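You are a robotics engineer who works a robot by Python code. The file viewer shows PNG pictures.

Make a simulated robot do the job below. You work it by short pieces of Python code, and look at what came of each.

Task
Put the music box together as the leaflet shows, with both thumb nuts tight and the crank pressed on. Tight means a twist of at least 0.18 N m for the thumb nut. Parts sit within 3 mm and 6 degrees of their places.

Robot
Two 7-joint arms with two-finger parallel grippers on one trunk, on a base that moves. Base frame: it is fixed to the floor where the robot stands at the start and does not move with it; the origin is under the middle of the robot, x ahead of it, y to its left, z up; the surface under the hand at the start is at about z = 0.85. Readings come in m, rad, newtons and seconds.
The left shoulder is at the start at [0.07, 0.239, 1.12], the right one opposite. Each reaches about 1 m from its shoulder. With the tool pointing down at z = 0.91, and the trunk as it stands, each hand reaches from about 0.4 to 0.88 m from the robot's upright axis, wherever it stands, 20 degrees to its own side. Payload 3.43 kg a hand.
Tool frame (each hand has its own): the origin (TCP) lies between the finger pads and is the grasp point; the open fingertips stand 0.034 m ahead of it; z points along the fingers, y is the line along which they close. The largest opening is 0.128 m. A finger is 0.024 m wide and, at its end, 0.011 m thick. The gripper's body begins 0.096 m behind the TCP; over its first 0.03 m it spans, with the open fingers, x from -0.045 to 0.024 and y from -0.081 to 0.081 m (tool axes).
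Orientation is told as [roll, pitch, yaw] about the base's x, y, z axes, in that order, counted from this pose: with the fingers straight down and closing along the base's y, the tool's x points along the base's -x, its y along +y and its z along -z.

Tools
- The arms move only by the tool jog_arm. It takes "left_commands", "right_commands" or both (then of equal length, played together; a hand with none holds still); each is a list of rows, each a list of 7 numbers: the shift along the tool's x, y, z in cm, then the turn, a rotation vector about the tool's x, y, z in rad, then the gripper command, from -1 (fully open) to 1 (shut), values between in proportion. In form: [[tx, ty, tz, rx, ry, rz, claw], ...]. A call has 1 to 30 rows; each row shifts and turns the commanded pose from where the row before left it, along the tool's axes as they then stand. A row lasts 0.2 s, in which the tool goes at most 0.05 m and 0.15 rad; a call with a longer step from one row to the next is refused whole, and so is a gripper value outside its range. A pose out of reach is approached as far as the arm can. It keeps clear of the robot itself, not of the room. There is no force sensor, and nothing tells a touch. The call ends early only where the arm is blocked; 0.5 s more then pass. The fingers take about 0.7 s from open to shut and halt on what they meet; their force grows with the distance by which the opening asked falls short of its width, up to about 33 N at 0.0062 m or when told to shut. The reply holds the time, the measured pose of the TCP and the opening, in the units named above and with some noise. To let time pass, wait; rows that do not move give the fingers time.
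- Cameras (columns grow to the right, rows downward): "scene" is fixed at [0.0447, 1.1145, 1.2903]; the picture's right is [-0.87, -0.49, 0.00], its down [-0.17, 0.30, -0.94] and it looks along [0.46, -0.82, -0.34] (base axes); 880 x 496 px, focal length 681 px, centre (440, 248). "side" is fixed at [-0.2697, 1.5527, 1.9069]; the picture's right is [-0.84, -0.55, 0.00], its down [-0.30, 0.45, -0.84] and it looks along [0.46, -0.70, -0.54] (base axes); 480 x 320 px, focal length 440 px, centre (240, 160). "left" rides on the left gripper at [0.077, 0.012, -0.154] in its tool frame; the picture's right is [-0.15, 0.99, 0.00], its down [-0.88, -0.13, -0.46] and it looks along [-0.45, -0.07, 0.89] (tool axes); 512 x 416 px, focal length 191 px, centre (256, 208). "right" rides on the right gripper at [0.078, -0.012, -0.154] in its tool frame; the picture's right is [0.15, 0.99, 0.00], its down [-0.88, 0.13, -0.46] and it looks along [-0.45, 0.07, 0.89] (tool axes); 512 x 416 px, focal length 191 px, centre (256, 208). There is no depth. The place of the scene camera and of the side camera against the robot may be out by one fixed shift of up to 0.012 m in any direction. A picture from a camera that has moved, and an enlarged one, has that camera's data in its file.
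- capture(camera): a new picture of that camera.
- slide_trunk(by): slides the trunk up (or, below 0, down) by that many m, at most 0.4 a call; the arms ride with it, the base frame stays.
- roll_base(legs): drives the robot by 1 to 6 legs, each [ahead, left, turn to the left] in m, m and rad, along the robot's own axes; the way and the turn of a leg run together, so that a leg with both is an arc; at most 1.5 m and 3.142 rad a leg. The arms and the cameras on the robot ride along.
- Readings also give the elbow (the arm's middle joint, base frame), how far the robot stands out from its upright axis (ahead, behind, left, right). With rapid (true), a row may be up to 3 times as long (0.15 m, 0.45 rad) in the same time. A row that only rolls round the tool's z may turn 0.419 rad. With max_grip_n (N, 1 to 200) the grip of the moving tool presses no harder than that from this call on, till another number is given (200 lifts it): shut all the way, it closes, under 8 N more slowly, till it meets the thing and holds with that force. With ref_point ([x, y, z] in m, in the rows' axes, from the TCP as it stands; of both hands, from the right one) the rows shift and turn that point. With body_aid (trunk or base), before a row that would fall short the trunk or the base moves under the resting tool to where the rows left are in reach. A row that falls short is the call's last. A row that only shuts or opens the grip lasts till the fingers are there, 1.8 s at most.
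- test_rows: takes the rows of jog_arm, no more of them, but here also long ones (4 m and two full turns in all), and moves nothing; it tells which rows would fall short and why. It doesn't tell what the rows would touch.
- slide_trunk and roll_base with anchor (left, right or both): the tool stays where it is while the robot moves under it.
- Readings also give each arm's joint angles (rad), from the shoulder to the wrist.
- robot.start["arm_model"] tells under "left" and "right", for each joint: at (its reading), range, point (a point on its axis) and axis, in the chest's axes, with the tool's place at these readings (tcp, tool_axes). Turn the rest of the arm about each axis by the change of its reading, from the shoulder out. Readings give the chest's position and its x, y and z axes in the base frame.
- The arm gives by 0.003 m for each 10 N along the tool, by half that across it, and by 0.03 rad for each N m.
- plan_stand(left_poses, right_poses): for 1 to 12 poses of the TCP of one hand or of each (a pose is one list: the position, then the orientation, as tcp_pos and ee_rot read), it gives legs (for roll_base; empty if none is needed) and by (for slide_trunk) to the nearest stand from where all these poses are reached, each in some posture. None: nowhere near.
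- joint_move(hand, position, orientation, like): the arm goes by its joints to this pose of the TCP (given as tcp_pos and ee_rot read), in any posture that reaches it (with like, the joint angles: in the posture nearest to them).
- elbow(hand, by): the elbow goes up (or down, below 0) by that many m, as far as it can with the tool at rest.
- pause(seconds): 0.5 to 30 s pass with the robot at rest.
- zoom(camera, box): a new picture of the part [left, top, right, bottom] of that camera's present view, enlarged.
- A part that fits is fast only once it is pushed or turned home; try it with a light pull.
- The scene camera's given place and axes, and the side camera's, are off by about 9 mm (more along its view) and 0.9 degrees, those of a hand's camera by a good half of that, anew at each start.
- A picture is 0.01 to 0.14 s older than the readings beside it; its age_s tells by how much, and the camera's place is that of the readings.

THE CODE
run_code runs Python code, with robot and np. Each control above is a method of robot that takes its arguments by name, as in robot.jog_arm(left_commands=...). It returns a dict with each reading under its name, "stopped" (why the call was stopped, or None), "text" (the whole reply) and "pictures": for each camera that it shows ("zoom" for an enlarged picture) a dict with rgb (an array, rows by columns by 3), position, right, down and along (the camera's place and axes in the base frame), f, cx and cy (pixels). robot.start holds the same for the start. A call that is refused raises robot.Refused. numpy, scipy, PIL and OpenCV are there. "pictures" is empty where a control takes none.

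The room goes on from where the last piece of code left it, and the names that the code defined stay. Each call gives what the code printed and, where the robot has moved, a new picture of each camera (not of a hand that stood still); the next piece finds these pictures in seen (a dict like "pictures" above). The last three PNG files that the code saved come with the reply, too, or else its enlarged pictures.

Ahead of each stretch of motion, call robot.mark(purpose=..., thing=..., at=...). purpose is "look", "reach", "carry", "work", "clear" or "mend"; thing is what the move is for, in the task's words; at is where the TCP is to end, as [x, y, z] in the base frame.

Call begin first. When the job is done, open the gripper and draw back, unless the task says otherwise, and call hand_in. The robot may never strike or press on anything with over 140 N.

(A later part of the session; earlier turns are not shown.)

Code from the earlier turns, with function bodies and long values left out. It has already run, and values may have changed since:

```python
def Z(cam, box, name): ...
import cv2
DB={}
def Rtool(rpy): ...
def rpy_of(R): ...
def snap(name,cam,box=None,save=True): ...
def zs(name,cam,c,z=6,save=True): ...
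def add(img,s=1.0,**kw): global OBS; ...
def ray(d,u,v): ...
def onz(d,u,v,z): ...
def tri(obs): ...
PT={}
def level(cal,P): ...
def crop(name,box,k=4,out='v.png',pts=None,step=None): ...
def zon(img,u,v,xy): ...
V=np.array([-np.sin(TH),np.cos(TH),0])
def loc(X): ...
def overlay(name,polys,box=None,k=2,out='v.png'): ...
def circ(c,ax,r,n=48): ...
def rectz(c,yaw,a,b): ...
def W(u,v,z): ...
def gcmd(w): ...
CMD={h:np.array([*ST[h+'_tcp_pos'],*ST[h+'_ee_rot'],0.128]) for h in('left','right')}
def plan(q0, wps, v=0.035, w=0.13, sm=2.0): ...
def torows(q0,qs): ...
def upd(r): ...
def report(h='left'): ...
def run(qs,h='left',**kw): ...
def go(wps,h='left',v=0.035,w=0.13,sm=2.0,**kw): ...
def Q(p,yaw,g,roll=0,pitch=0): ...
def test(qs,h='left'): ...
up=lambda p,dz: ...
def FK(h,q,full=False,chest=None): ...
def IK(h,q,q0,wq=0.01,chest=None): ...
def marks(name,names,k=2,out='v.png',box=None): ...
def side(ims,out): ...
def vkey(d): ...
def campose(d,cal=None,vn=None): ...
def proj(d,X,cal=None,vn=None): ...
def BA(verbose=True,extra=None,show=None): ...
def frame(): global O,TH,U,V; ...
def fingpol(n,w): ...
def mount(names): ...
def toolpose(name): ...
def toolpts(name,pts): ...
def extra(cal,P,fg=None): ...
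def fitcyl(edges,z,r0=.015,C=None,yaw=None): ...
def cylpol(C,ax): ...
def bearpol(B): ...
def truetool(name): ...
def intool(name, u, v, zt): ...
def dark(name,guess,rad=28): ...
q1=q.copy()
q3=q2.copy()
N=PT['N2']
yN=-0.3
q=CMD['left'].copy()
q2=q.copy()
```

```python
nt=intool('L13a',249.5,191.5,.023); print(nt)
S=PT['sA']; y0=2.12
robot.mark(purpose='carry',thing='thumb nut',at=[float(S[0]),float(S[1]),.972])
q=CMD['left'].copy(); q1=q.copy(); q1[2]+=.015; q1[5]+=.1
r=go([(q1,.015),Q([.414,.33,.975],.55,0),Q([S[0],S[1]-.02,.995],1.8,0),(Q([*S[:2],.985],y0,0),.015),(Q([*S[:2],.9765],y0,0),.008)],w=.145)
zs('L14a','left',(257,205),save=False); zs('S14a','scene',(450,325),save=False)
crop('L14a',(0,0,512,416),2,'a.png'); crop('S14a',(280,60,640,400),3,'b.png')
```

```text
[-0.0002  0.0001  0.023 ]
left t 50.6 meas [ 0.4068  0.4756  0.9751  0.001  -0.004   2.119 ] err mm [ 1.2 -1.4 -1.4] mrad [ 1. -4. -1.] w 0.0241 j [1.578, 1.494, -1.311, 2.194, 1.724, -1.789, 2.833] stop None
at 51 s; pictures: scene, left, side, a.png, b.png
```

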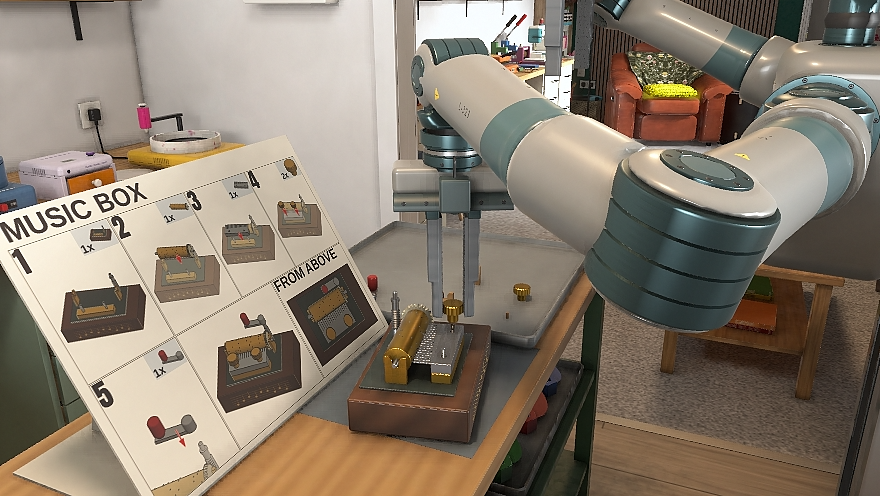

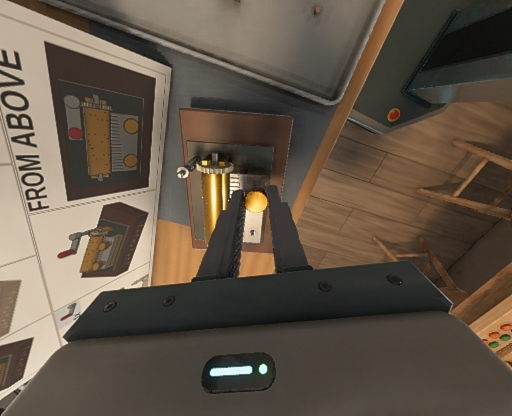

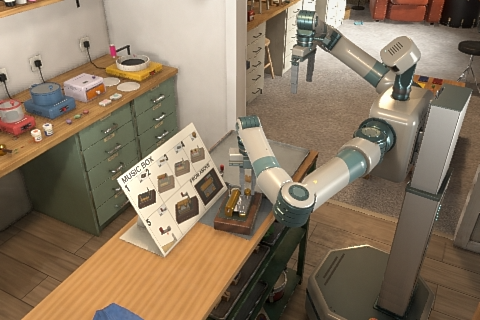

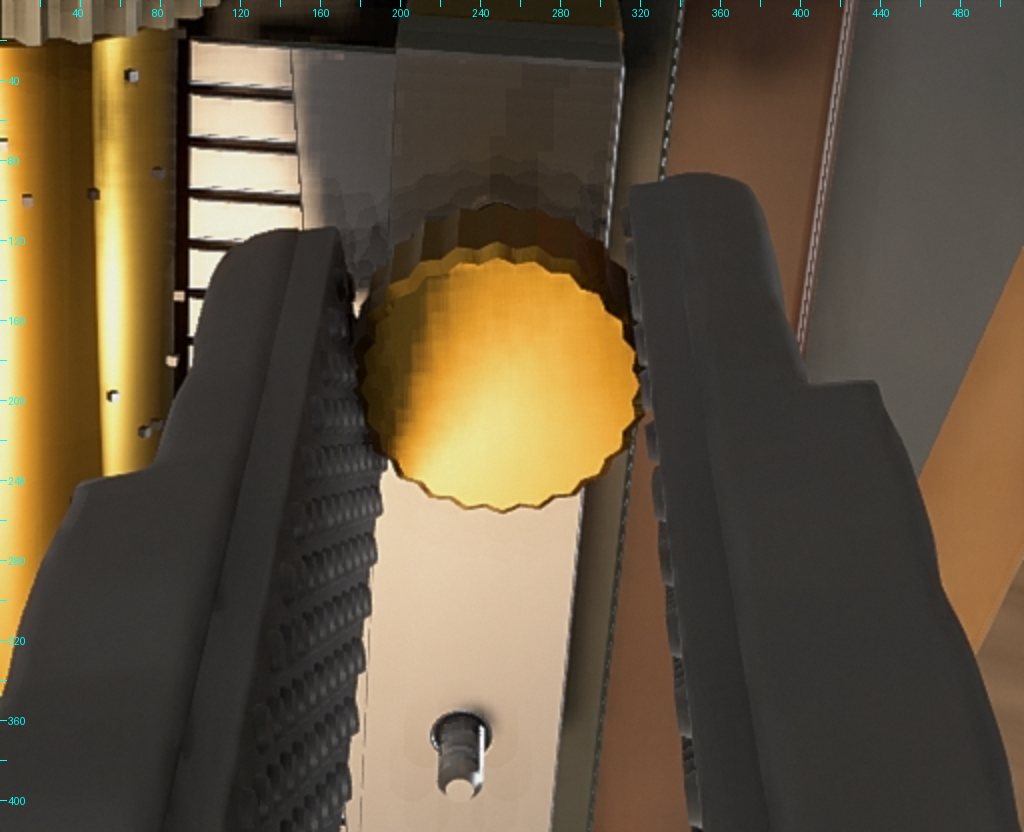

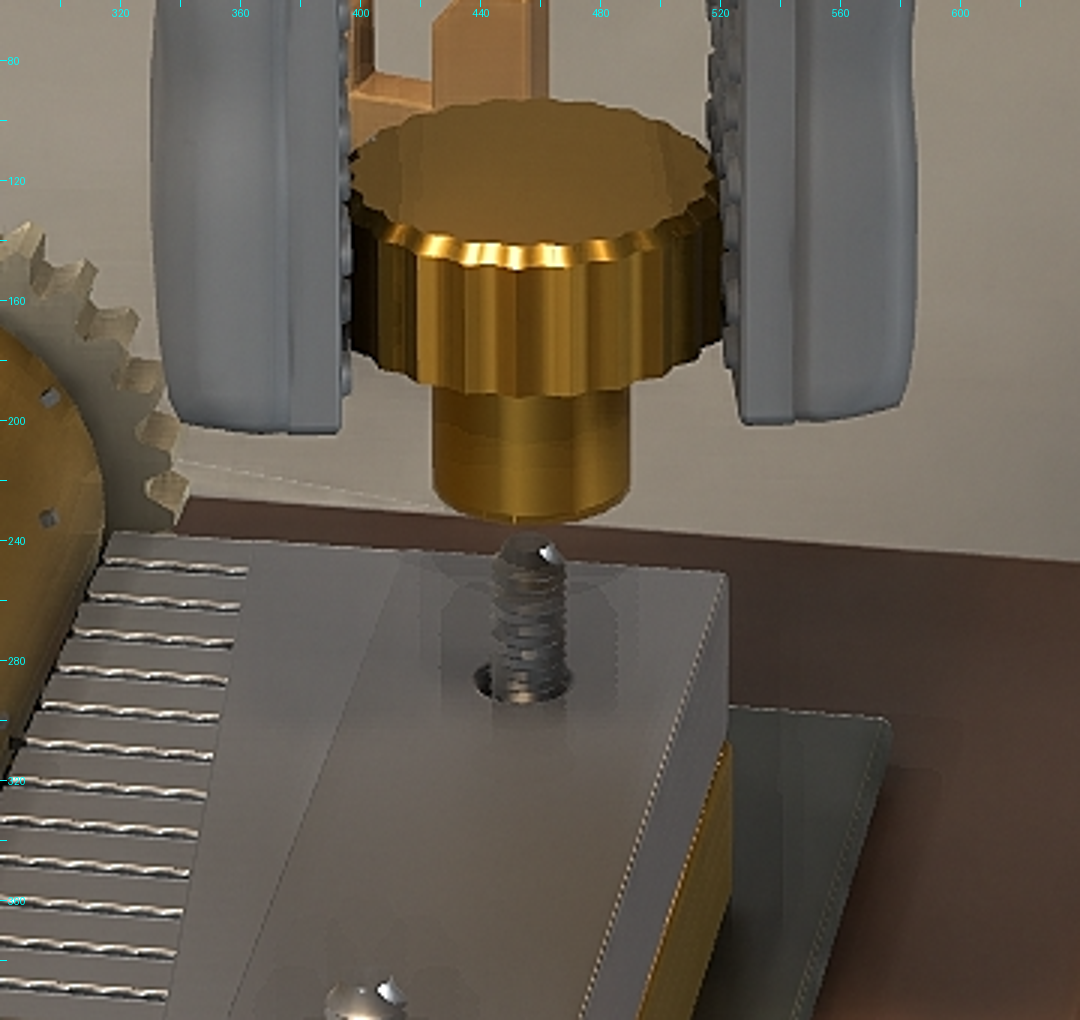

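```python
zs('L14b','left',(205,160),save=False); zs('L14c','left',(255,160),save=False)
pol=[[PT[n]] for n in('sh','P3','P4','P1','P2','Q3','Q4')]
overlay('L14b',pol,None,2,'a.png'); overlay('L14c',pol,(200,0,512,300),2,'b.png')
for n in('sh','P4','Q3','Q4'): print(n,proj('L14b',PT[n]))
print(proj('L14c',PT['P1']),proj('L14a',PT['sB']))
```

```text
sh [112.2127 295.5386]
P4 [151.9699  90.236 ]
Q3 [244.9281 207.2321]
Q4 [378.5667 216.9642]
[372.7784 128.4917] [236.1267 388.9981]
at 51 s; pictures: a.png, b.png
```

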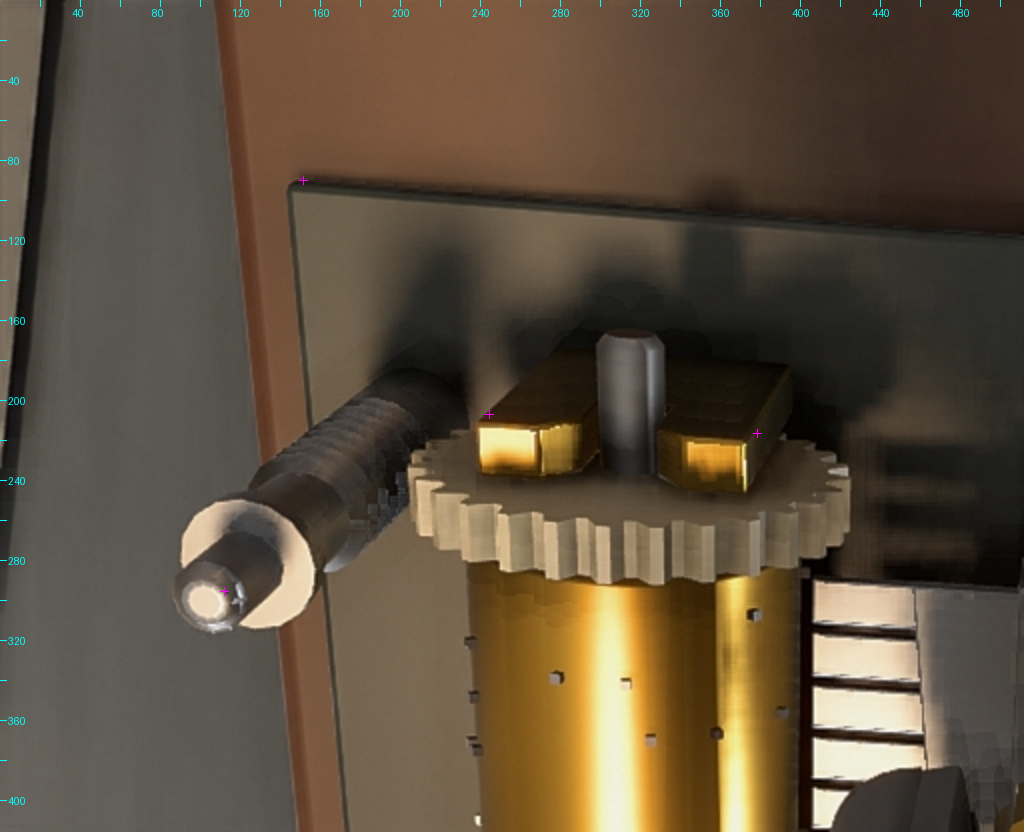

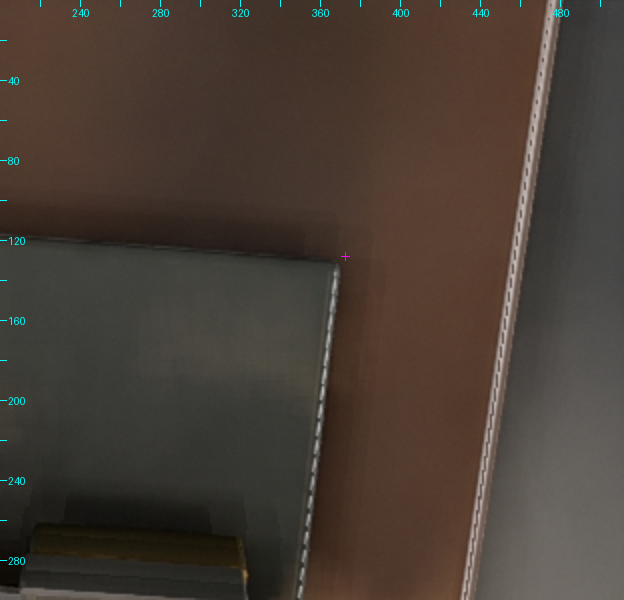

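```python
add('L14a',sB=(229.3,394.5)); add('L14b',sh=(102.5,300.5),P4=(145,94),Q3=(239,211),Q4=(374,220)); add('L14c',P1=(368.5,131.5))
add('L12a',N2=(296.5,241.5))
SV=[0.0009,0.0018]
MT,MR=mount(['L0a','L1a','L2a','L3a','L4a','L6a','L7a','L8a','L9a','L10a','L11a','L12a','L13a','L14a'])
print(MT)
BA(extra=extra,show=['sA','sB','sh','N1','HB','KN']); frame()
p,Rt=truetool('L14a'); print(p,rpy_of(Rt),CMD['left'])
nt=intool('L14a',250,191.5,.023); print(nt)
print('nut bottom',loc(p+Rt@[nt[0],nt[1],.045]),'top',loc(p+Rt@nt),'stud',loc(PT['sA']))
print('top by two cams',loc(tri([('L14a',250,191.5),('S14a',457,116.5)])))
for n in('L3a','L9c','L12a','L2a'): print(n,truetool(n)[0],rpy_of(truetool(n)[1]))
```

```text
[[ 0.0766  0.0124 -0.1535]
 [ 0.0773  0.0114 -0.1533]
 [ 0.077   0.0123 -0.1529]
 [ 0.0776  0.0136 -0.1543]
 [ 0.0782  0.012  -0.1531]
 [ 0.076   0.0113 -0.1522]
 [ 0.0761  0.0111 -0.154 ]
 [ 0.077   0.0111 -0.1534]
 [ 0.0771  0.0104 -0.1502]
 [ 0.078   0.0124 -0.1534]
 [ 0.0765  0.0117 -0.1536]
 [ 0.0786  0.0115 -0.154 ]
 [ 0.0781  0.0118 -0.1541]
 [ 0.0755  0.0119 -0.1548]]
[array([0.53, 0.03, 0.06]), array([0.79, 0.7 , 0.28]), array([-0.93,  2.72,  2.5 ]), array([1.51, 2.37, 0.22]), array([-1.62,  1.93, -0.94]), array([-2.34, -1.12, -1.72]), array([0.3 , 2.37, 1.01]), array([ 0.56, -0.39,  0.14]), array([-0.24, -2.02, -0.6 ]), array([ 1.27, -3.3 , -0.1 ]), array([ 0.77,  1.39, -1.79]), array([ 0.39, -2.8 , -2.6 ]), array([-0.44, -0.01,  0.79]), array([-0.54, -1.88,  2.73])]
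[ 0.0771  0.0118 -0.1533]
scene [-0.0162  0.0043  0.0133  0.0062  0.0018  0.0086] sd [0.0017 0.0016 0.0022 0.0016 0.0019 0.0022]
side [-0.0016 -0.0025  0.0032 -0.0056  0.0014  0.0053] sd [0.004  0.004  0.005  0.0022 0.0023 0.0031]
left [ 0.0007 -0.0049 -0.0033 -0.0002 -0.0044 -0.0052] sd [0.0004 0.0004 0.0005 0.0017 0.0018 0.0019]
right [-0.0008  0.0047 -0.0024  0.004   0.0051  0.0029] sd [0.0017 0.0023 0.0019 0.0037 0.0031 0.0026]
HB [0.6186 0.3423 0.8688] sd [0.0007 0.0006 0.0009]
KN [0.6388 0.3072 0.8817] sd [0.0009 0.0007 0.0009]
N1 [0.4237 0.2209 0.8753] sd [0.0005 0.0007 0.0007]
sA [0.4057 0.4771 0.9276] sd [0.0004 0.0004 0.0007]
sB [0.3863 0.5341 0.9276] sd [0.0005 0.0005 0.0007]
sh [0.4841 0.4791 0.9535] sd [0.0004 0.0004 0.0007]
 view left [0.3453 0.3239 1.0825] [ 0.77  0.85  0.07 -0.71  0.64  0.06]
 view left [0.3789 0.4585 1.2334] [ 0.08 -0.5  -0.4  -0.42  1.4  -0.44]
 view left [0.3952 0.5755 1.298 ] [ 0.59  0.45 -0.27  0.26 -0.93  0.49]
 view left [0.4287 0.5959 1.1282] [-0.3   0.75  0.05 -0.53 -0.43  0.12]
 view left [0.4364 0.4045 1.1296] [ 0.1  -0.59  0.67  0.46  0.48 -0.63]
 view left [0.4731 0.5209 1.1214] [ 0.43  1.23 -0.39 -0.8  -0.27  0.7 ]
 view left [0.5167 0.3331 1.0503] [-0.75  0.21  0.56 -0.28 -0.45 -0.55]
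 view right [0.3642 0.0013 1.3618] [-0.07  0.34 -0.2   0.4   0.5   0.31]
rms 0.654733817824927
  out ('D0a', 'sh', 188, 35, 1.0) [-0.1336 -2.4821]
  out ('D0a', 'P2', 288, 256, 1.0) [-0.6786  2.6694]
  out ('L3a', 'B2', 327.5, 126, 1.5) [1.96   0.6537]
  out ('S0c', 'AX2', 283, 361, 1.5) [ 0.3319 -2.2151]
TH [18.8152 18.8247 18.979  18.8077 18.9691] O [0.396  0.5056 0.9276] B1 [ 0.0488 -0.06    0.9145] B2 [0.0486 0.0539 0.9144] sh [ 0.0748 -0.0536  0.9535]
[0.406  0.4768 0.9757] [ 0.0007 -0.004   2.1165] [0.4056 0.477  0.9765 0.     0.     2.12   0.    ]
[-0.0002  0.0001  0.023 ]
nut bottom [-0.     -0.0302  0.9307] top [ 0.     -0.0303  0.9527] stud [-0.     -0.0301  0.9276]
top by two cams [-0.     -0.0308  0.9538]
L3a [0.4419 0.5185 0.975 ] [-0.002   0.0017 -1.2414]
L9c [0.3953 0.5058 0.9691] [ 0.0029 -0.0027 -2.8101]
L12a [0.4163 0.29   0.9294] [-0.0031  0.0011 -0.2977]
L2a [0.5126 0.2546 0.8966] [-0.0003 -0.0006 -1.4617]
at 51 s; pictures: none, as the robot has not moved
```

```python
q=CMD['left'].copy(); q[:3]+=V*.0003; q[2]-=.0075
r=go([(q,.003)],sm=1)
zs('S15a','scene',(450,325),save=False); zs('L15a','left',(257,205),save=False)
side([crop('S14a',(320,60,600,330),3,'b.png'),crop('S15a',(320,60,600,330),3,'b.png')],'a.png'); crop('L15a',(100,60,420,416),2,'b.png')
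```

```text
left t 51.8 meas [ 0.4051  0.4767  0.9677  0.001  -0.004   2.117 ] err mm [-0.4 -0.6 -1.3] mrad [ 1. -4. -3.] w 0.0241 j [1.56, 1.501, -1.319, 2.197, 1.71, -1.768, 2.826] stop None
at 52 s; pictures: scene, left, side, a.png, b.png
```

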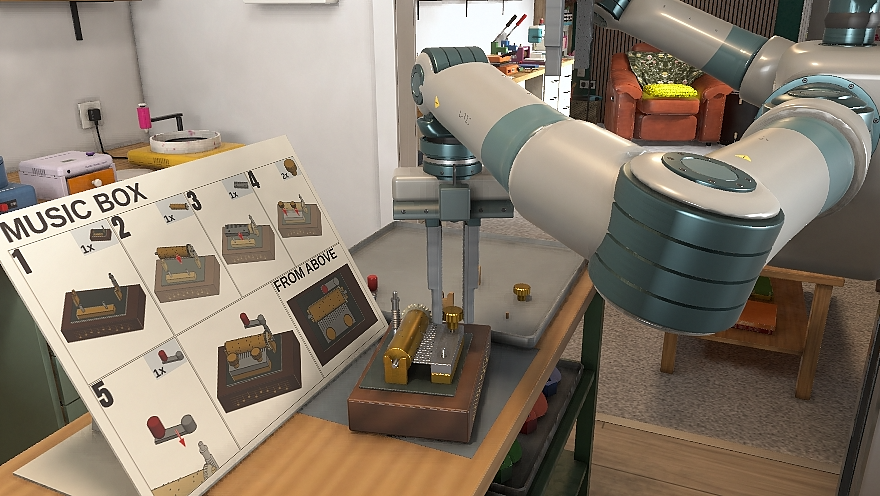

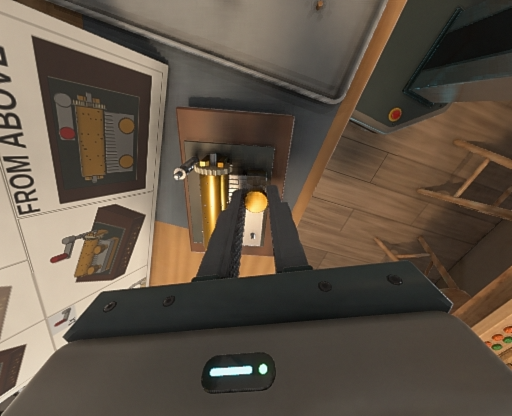

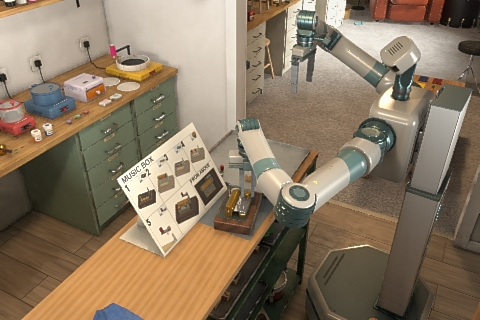

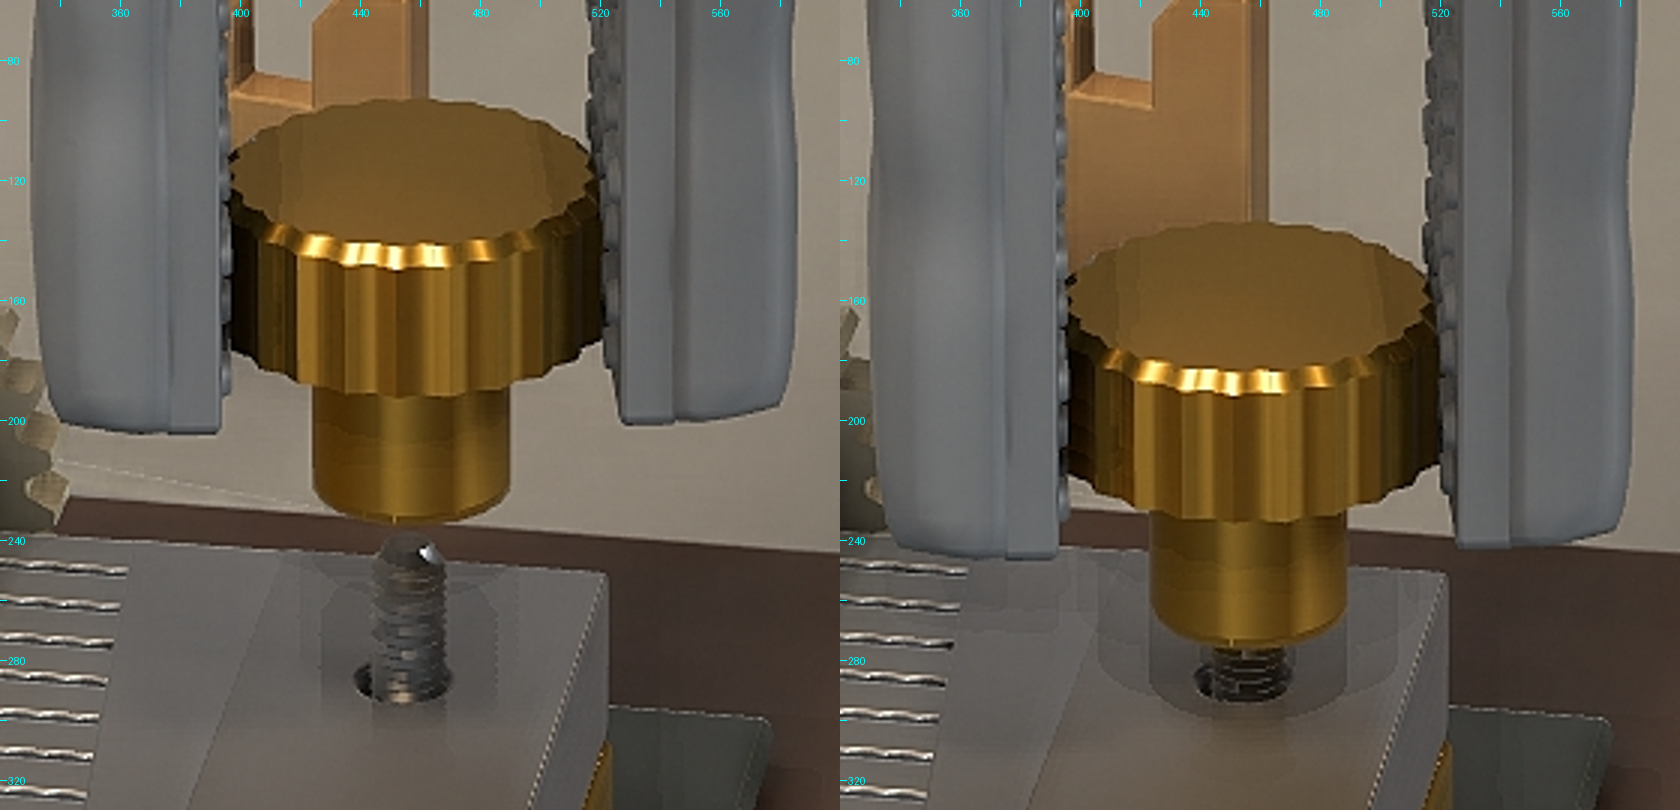

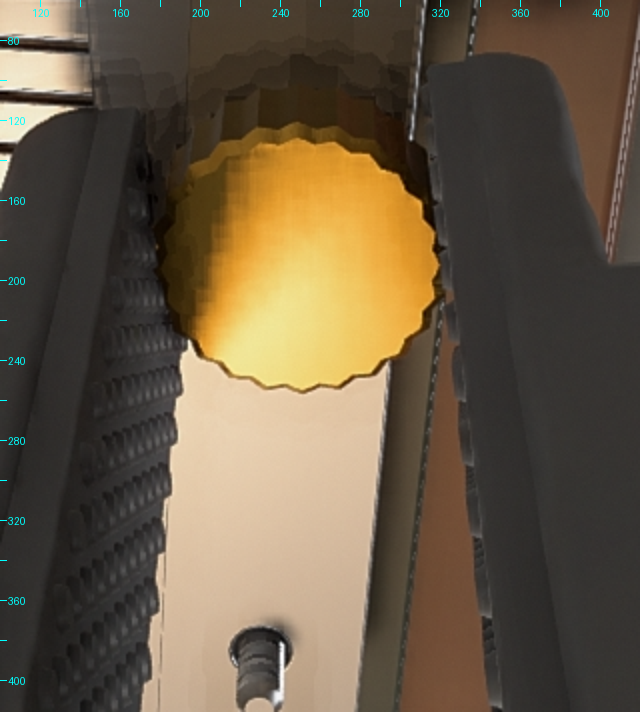

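```python
print(zon('S14a',457,116.5,PT['sA']),zon('S15a',456,158,PT['sA']), 'comb top',zon('S15a',454,286,PT['sA']))
print([l for l in r['text'].split('\n') if 'allow' in l])
robot.mark(purpose='work',thing='thumb nut',at=[float(S[0]),float(S[1]),.962])
def stroke(y1,dz,g=0,step=.40,**kw):
    q=CMD['left'].copy(); n=int(np.ceil(abs(y1-q[5])/step+1)); wts=np.ones(n); wts[0]=wts[-1]=.5; s=np.cumsum(wts)/wts.sum()
    qs=np.tile(q,(n,1)); qs[:,5]=q[5]+(y1-q[5])*s; qs[:,2]=q[2]+dz*s; qs[:,6]=g
    return qs
q=CMD['left'].copy(); q[2]-=.0015
qs=stroke(-3.55,-.0015); qs[:,2]-=.0015
try: r=run(np.vstack([[q],qs]))
except robot.Refused as e: print('refused',e)
```

```text
[0.4055 0.477  0.9541] [0.4057 0.4771 0.9453] comb top [0.4061 0.4773 0.9177]
["left joints allow a turn about the tool's z of: [5.76, -0.175]"]
left t 55.8 meas [ 0.4052  0.4765  0.9645  0.     -0.001   2.736 ] err mm [-0.3 -0.8 -1.5] mrad [ 0.  -1.   2.8] w 0.0241 j [1.346, 1.503, -1.126, 2.206, 1.686, -1.756, -2.838] stop None
at 56 s; pictures: scene, left, side
```

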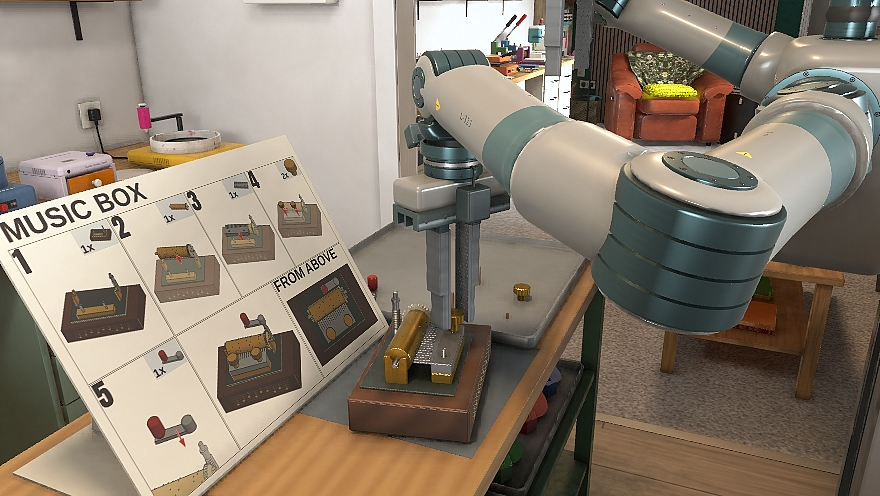

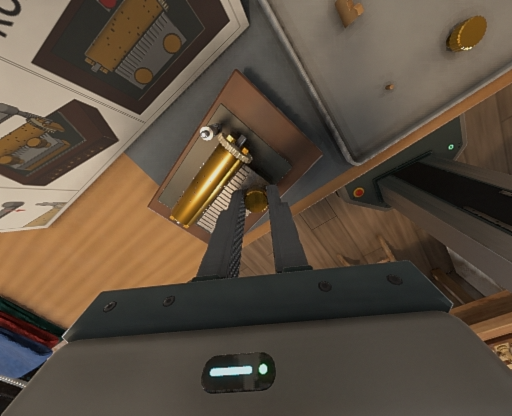

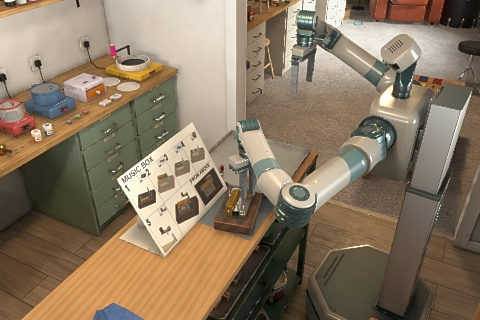

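```python
zs('S16a','scene',(450,325),save=False); zs('L16a','left',(257,205),save=False)
side([crop('S15a',(320,100,600,330),3,'b.png'),crop('S16a',(320,100,600,330),3,'b.png')],'a.png'); crop('L16a',(100,60,420,300),3,'b.png')
```

```text
at 56 s; pictures: a.png, b.png
```

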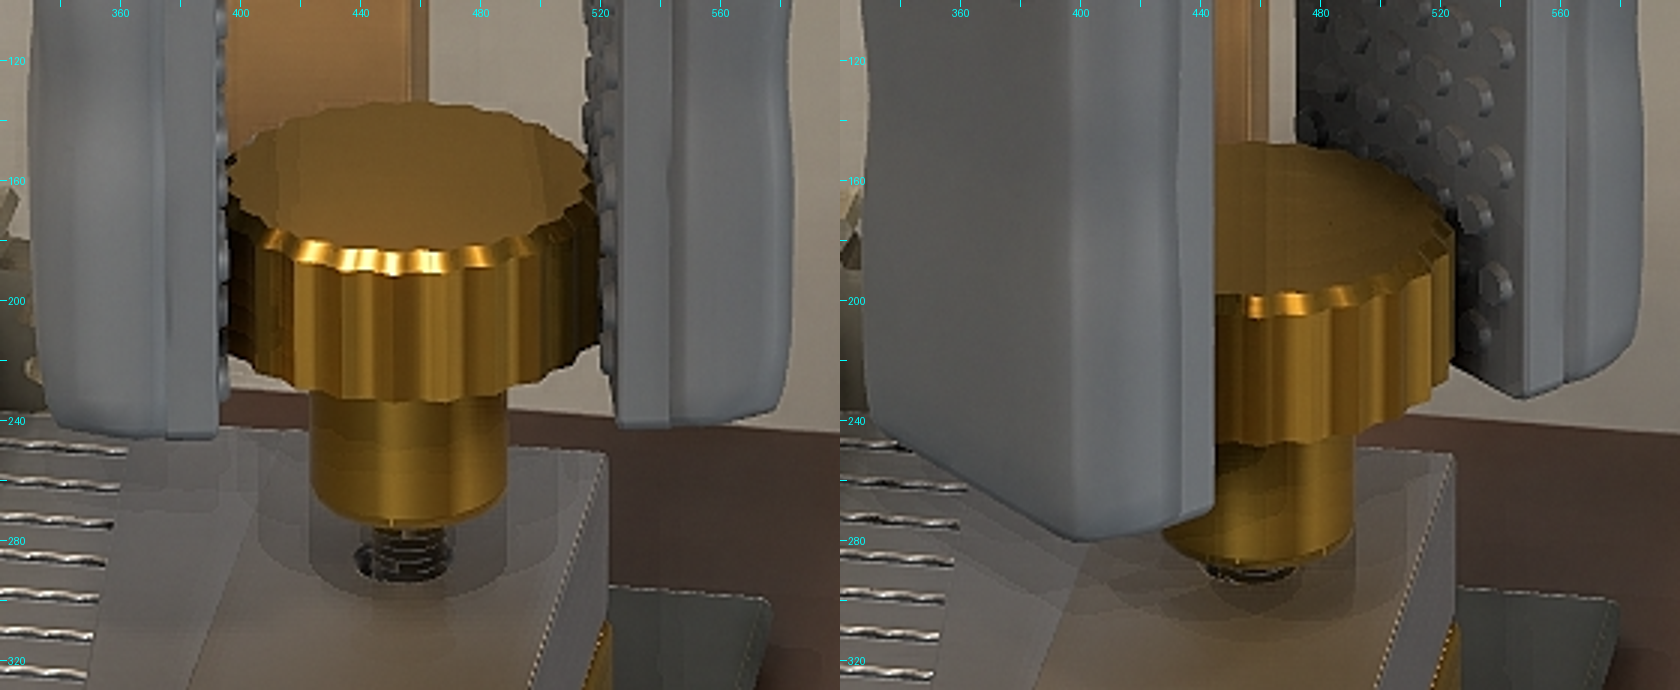

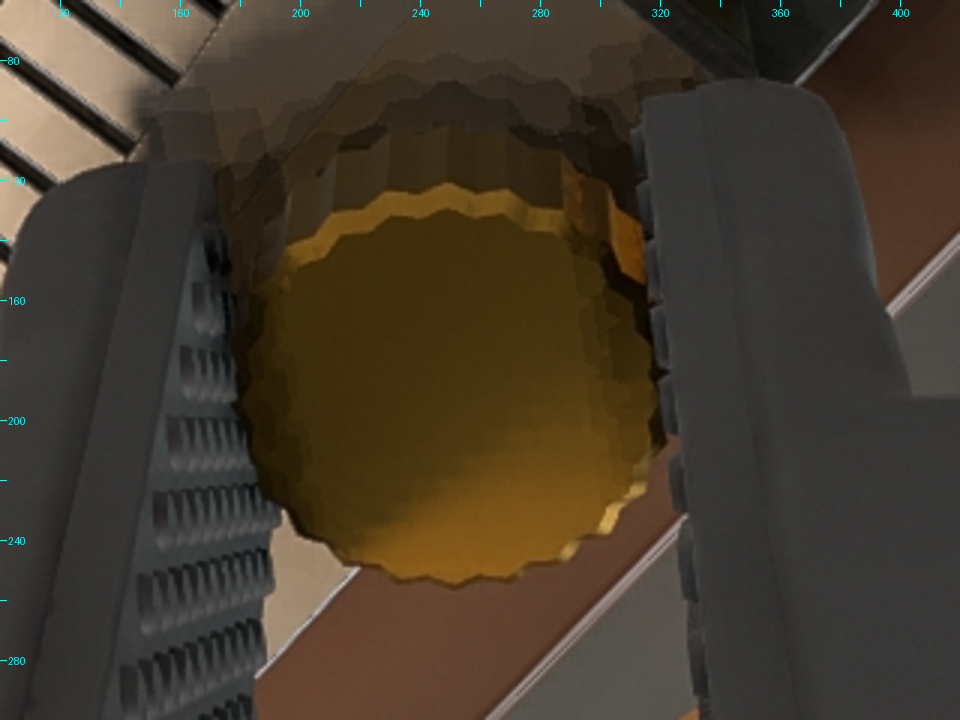

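```python
q=CMD['left'].copy(); q[6]=.034
qs=stroke(2.12,0,g=.034)
r=run(np.vstack([[q],qs]))
zs('S17a','scene',(450,325),save=False); zs('L17a','left',(257,205),save=False)
side([crop('S16a',(320,100,600,330),3,'b.png'),crop('S17a',(320,100,600,330),3,'b.png')],'a.png'); crop('L17a',(100,60,420,300),3,'b.png')
```

```text
left t 60.1 meas [ 0.405   0.4775  0.9655 -0.003   0.002   2.121 ] err mm [-0.5  0.2 -0.5] mrad [-3.  2.  1.] w 0.0339 j [1.194, 1.504, -0.979, 2.211, 1.676, -1.754, 2.829] stop None
at 60 s; pictures: scene, left, side, a.png, b.png
```

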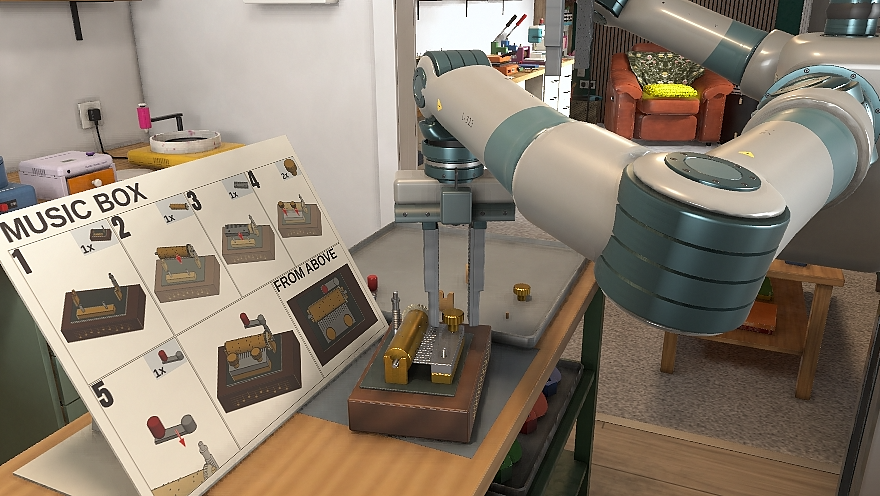

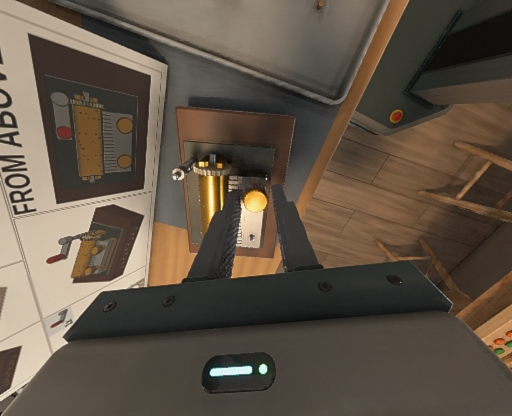

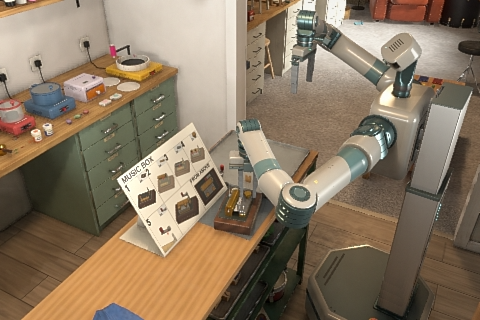

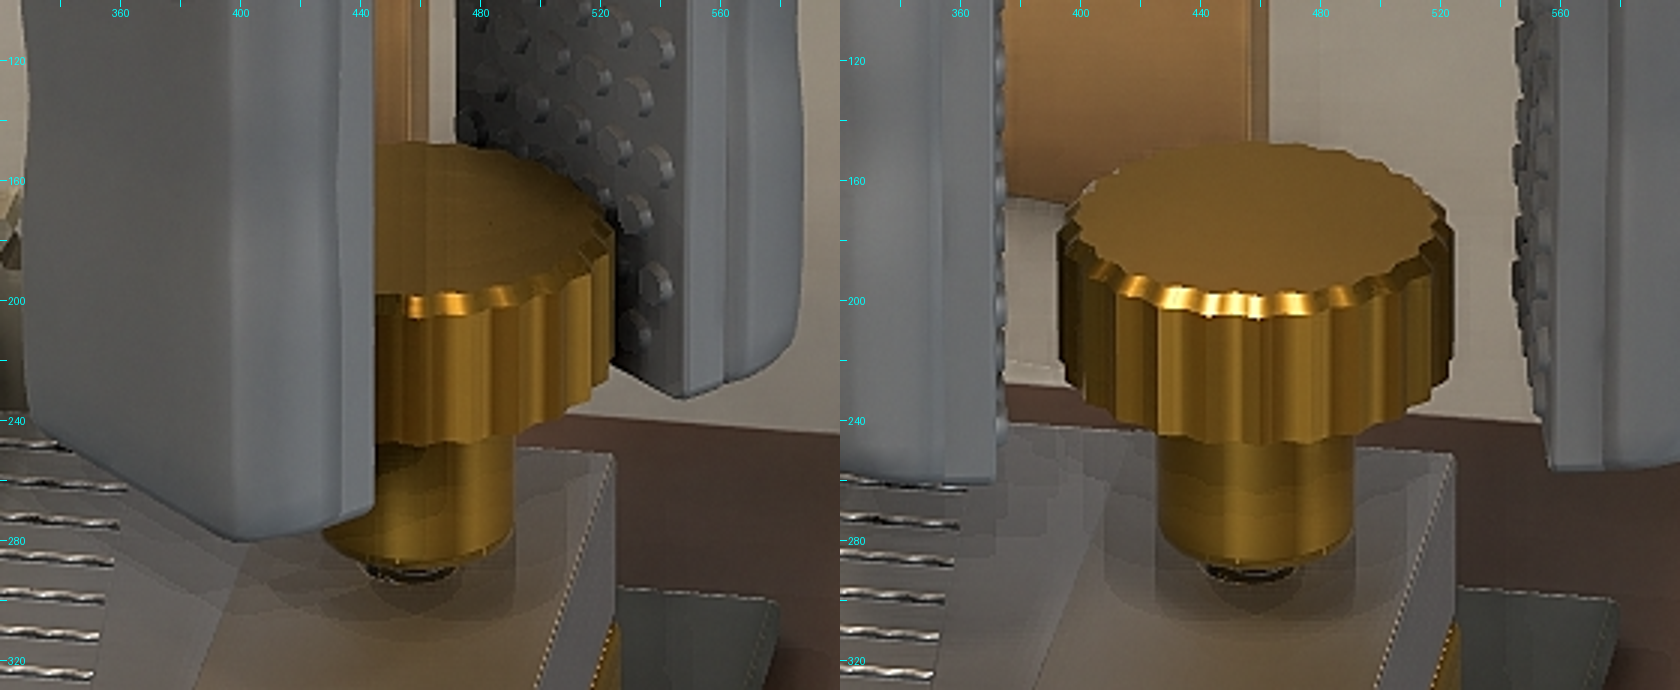

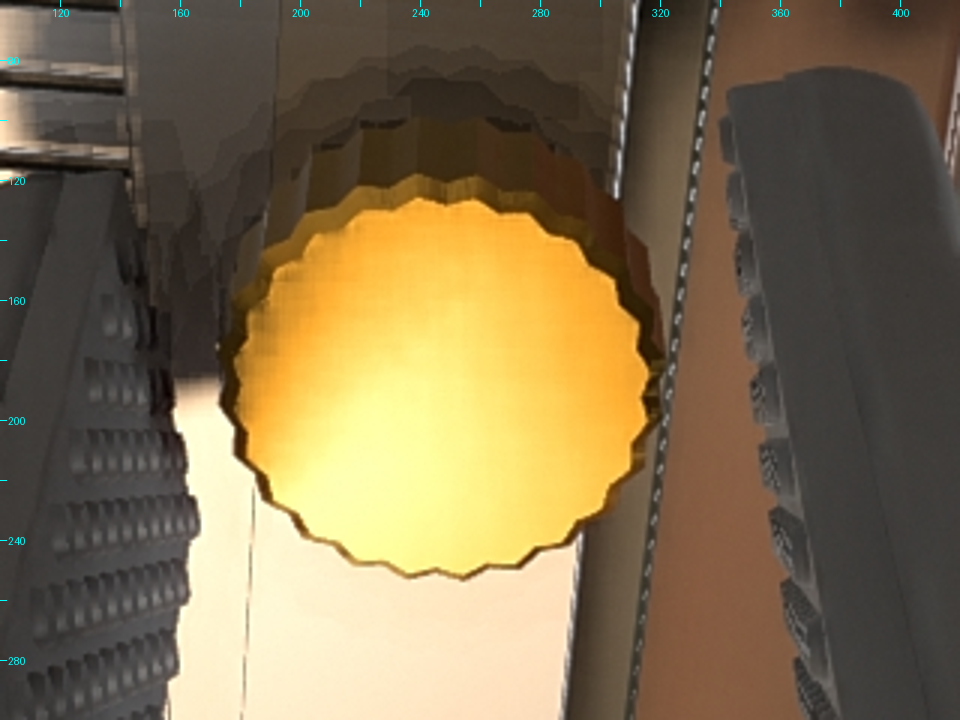

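```python
nt=intool('L17a',246.5,189,.0235); print(nt)
q=CMD['left'].copy(); q[:3]+=Rtool(q[3:6])@[0,-.0005,0]; q[6]=.030
q2=q.copy(); q2[6]=0
r=run([q,q2],max_grip_n=14)
qs=stroke(2.12-np.pi,-.0010)
r=run(qs)
zs('S18a','scene',(450,325),save=False); zs('L18a','left',(257,205),save=False)
side([crop('S17a',(320,100,600,330),3,'b.png'),crop('S18a',(320,100,600,330),3,'b.png')],'a.png'); crop('L18a',(100,60,420,300),3,'b.png')
```

```text
[ 0.0002 -0.0005  0.0235]
left t 60.8 meas [0.4071 0.4772 0.9641 0.001  0.005  2.122 ] err mm [ 1.1 -0.3 -1.9] mrad [1. 5. 2.] w 0.0246 j [1.194, 1.501, -0.979, 2.206, 1.677, -1.756, 2.827] stop None
left t 63.2 meas [ 0.4072  0.4772  0.9637 -0.002  -0.002  -1.022 ] err mm [ 1.2 -0.3 -1.3] mrad [-2.  -2.  -0.4] w 0.0241 j [1.093, 1.494, -0.871, 2.203, 1.676, -1.77, -0.316] stop None
at 63 s; pictures: scene, left, side, a.png, b.png
```

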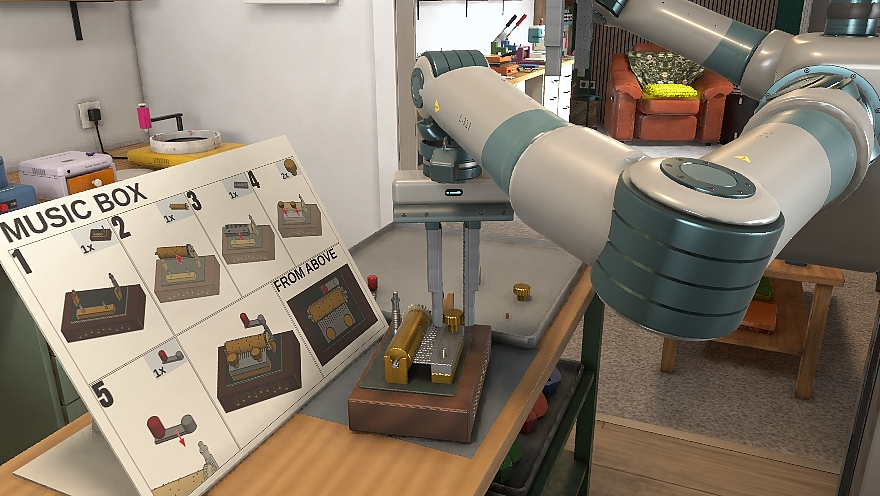

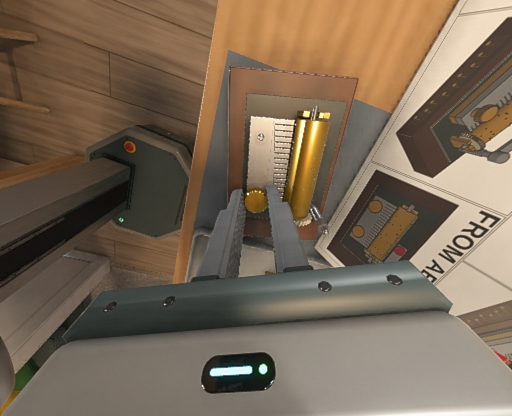

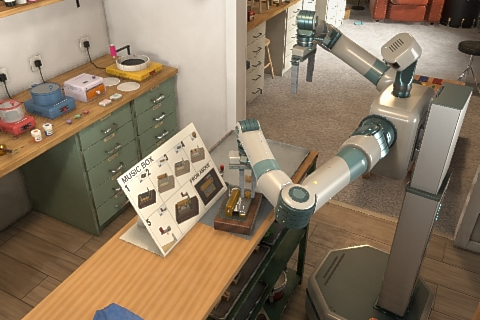

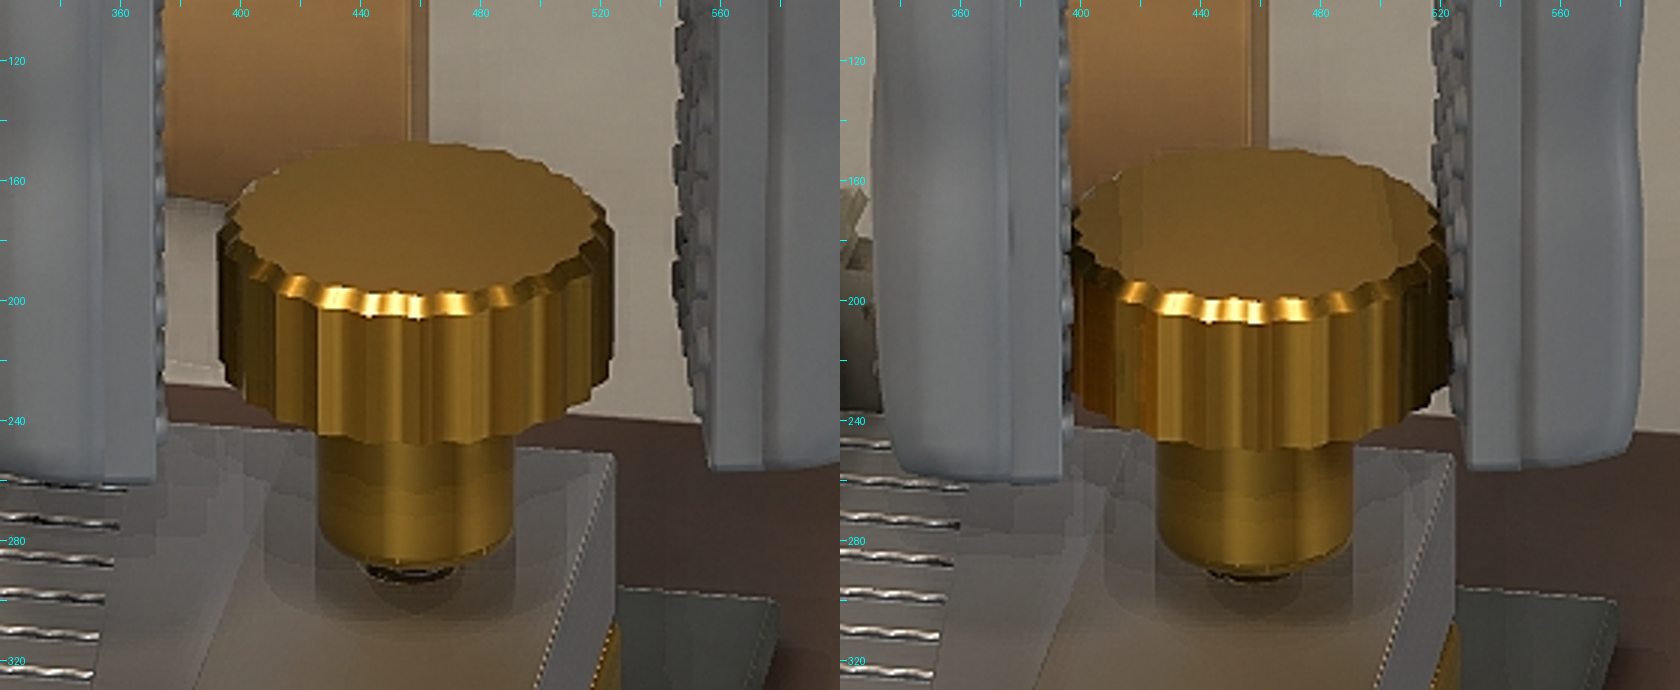

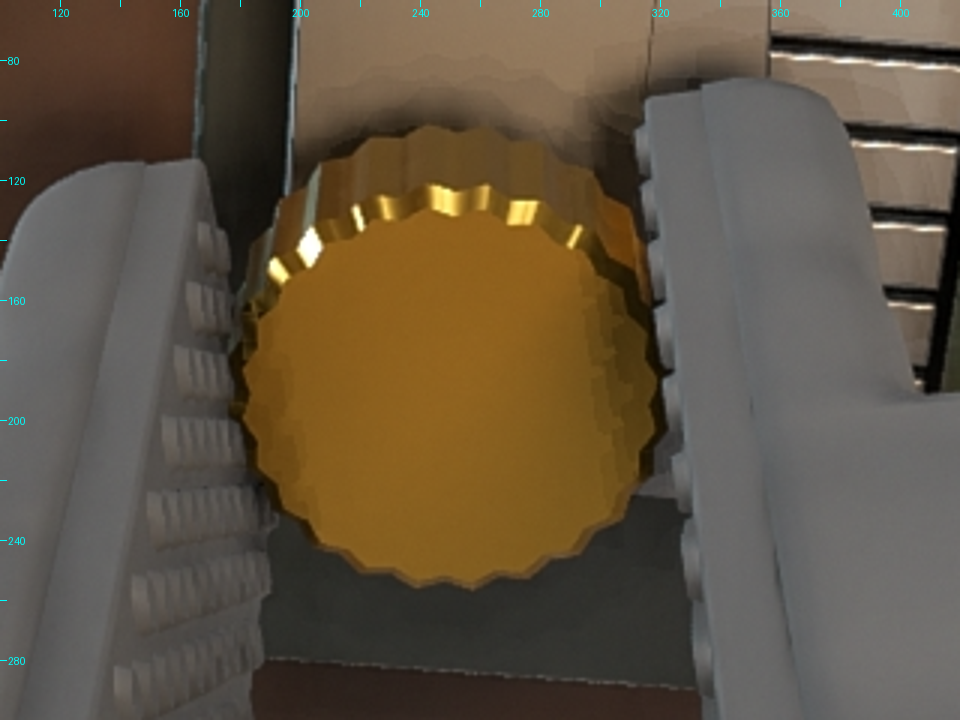

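```python
def shift(n0,n1,box):
    a=DB[n0]['rgb'].astype(np.float32).mean(2); b=DB[n1]['rgb'].astype(np.float32).mean(2)
    x0,y0,x1,y1=box; m=30; T=a[y0:y1,x0:x1]; X0,Y0=max(x0-m,0),max(y0-m,0); I=b[Y0:y1+m,X0:x1+m]
    R_=cv2.matchTemplate(I,T,cv2.TM_CCOEFF_NORMED); j,i=np.unravel_index(R_.argmax(),R_.shape)
    def pk(v): return 0.5*(v[0]-v[2])/(v[0]-2*v[1]+v[2]) if len(v)==3 else 0
    return np.round([X0+i+pk(R_[j,i-1:i+2])-x0,Y0+j+pk(R_[j-1:j+2,i])-y0,R_.max()],2)
print('nut',shift('S17a','S18a',(420,140,500,255)),'plate corner',shift('S14a','S18a',(540,285,600,330)))
def rewind(y1,g=.034,dz=0):
    q=CMD['left'].copy(); q[6]=g
    return run(np.vstack([[q],stroke(y1,dz,g=g)]))
def gripstroke(y1,dz,F):
    q=CMD['left'].copy(); q[6]=0
    return run(np.vstack([[q],stroke(y1,dz)]),max_grip_n=F)
r=run(stroke(-3.55,-.0002))
r=rewind(2.12)
zs('S19a','scene',(450,325),save=False); zs('L19a','left',(257,205),save=False)
print('nut',shift('S17a','S19a',(420,140,500,255)),'plate corner',shift('S14a','S19a',(540,285,600,330)),'in hand',shift('L17a','L19a',(185,110,310,260)))
r=gripstroke(-3.55,-.0009,14)
zs('S20a','scene',(450,325),save=False); zs('L20a','left',(257,205),save=False)
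print('nut',shift('S16a','S20a',(450,140,520,255)),'plate corner',shift('S14a','S20a',(540,285,600,330)))
side([crop('S19a',(320,100,600,330),3,'b.png'),crop('S20a',(320,100,600,330),3,'b.png')],'a.png'); side([crop('L19a',(130,60,380,300),3,'b.png'),crop('L20a',(130,60,380,300),3,'b.png')],'c.png')
```

```text
nut [-0.2   1.96  0.98] plate corner [-1.71 -0.01  0.77]
left t 65.4 meas [ 0.4045  0.4765  0.9642  0.005  -0.001   2.729 ] err mm [-1.5 -1.  -0.6] mrad [ 5.  -1.  -4.2] w 0.0241 j [1.018, 1.491, -0.792, 2.204, 1.672, -1.777, -2.847] stop None
left t 69.7 meas [ 0.4059  0.4778  0.9639  0.002  -0.001   2.118 ] err mm [-0.1  0.3 -0.9] mrad [ 2. -1. -2.] w 0.0343 j [0.955, 1.482, -0.723, 2.204, 1.667, -1.791, 2.829] stop None
nut [4.94 3.78 0.87] plate corner [-1.78 -0.    0.77] in hand [ 3.93 -0.77  0.94]
left t 74.5 meas [ 0.4046  0.4757  0.9645 -0.001  -0.005   2.731 ] err mm [-1.4 -1.8  0.6] mrad [-1.  -5.  -2.2] w 0.0246 j [0.833, 1.466, -0.586, 2.208, 1.658, -1.815, -2.836] stop None
nut [-4.86  7.01  0.78] plate corner [-1.76  0.    0.74]
at 75 s; pictures: scene, left, side, a.png, b.png, c.png
```

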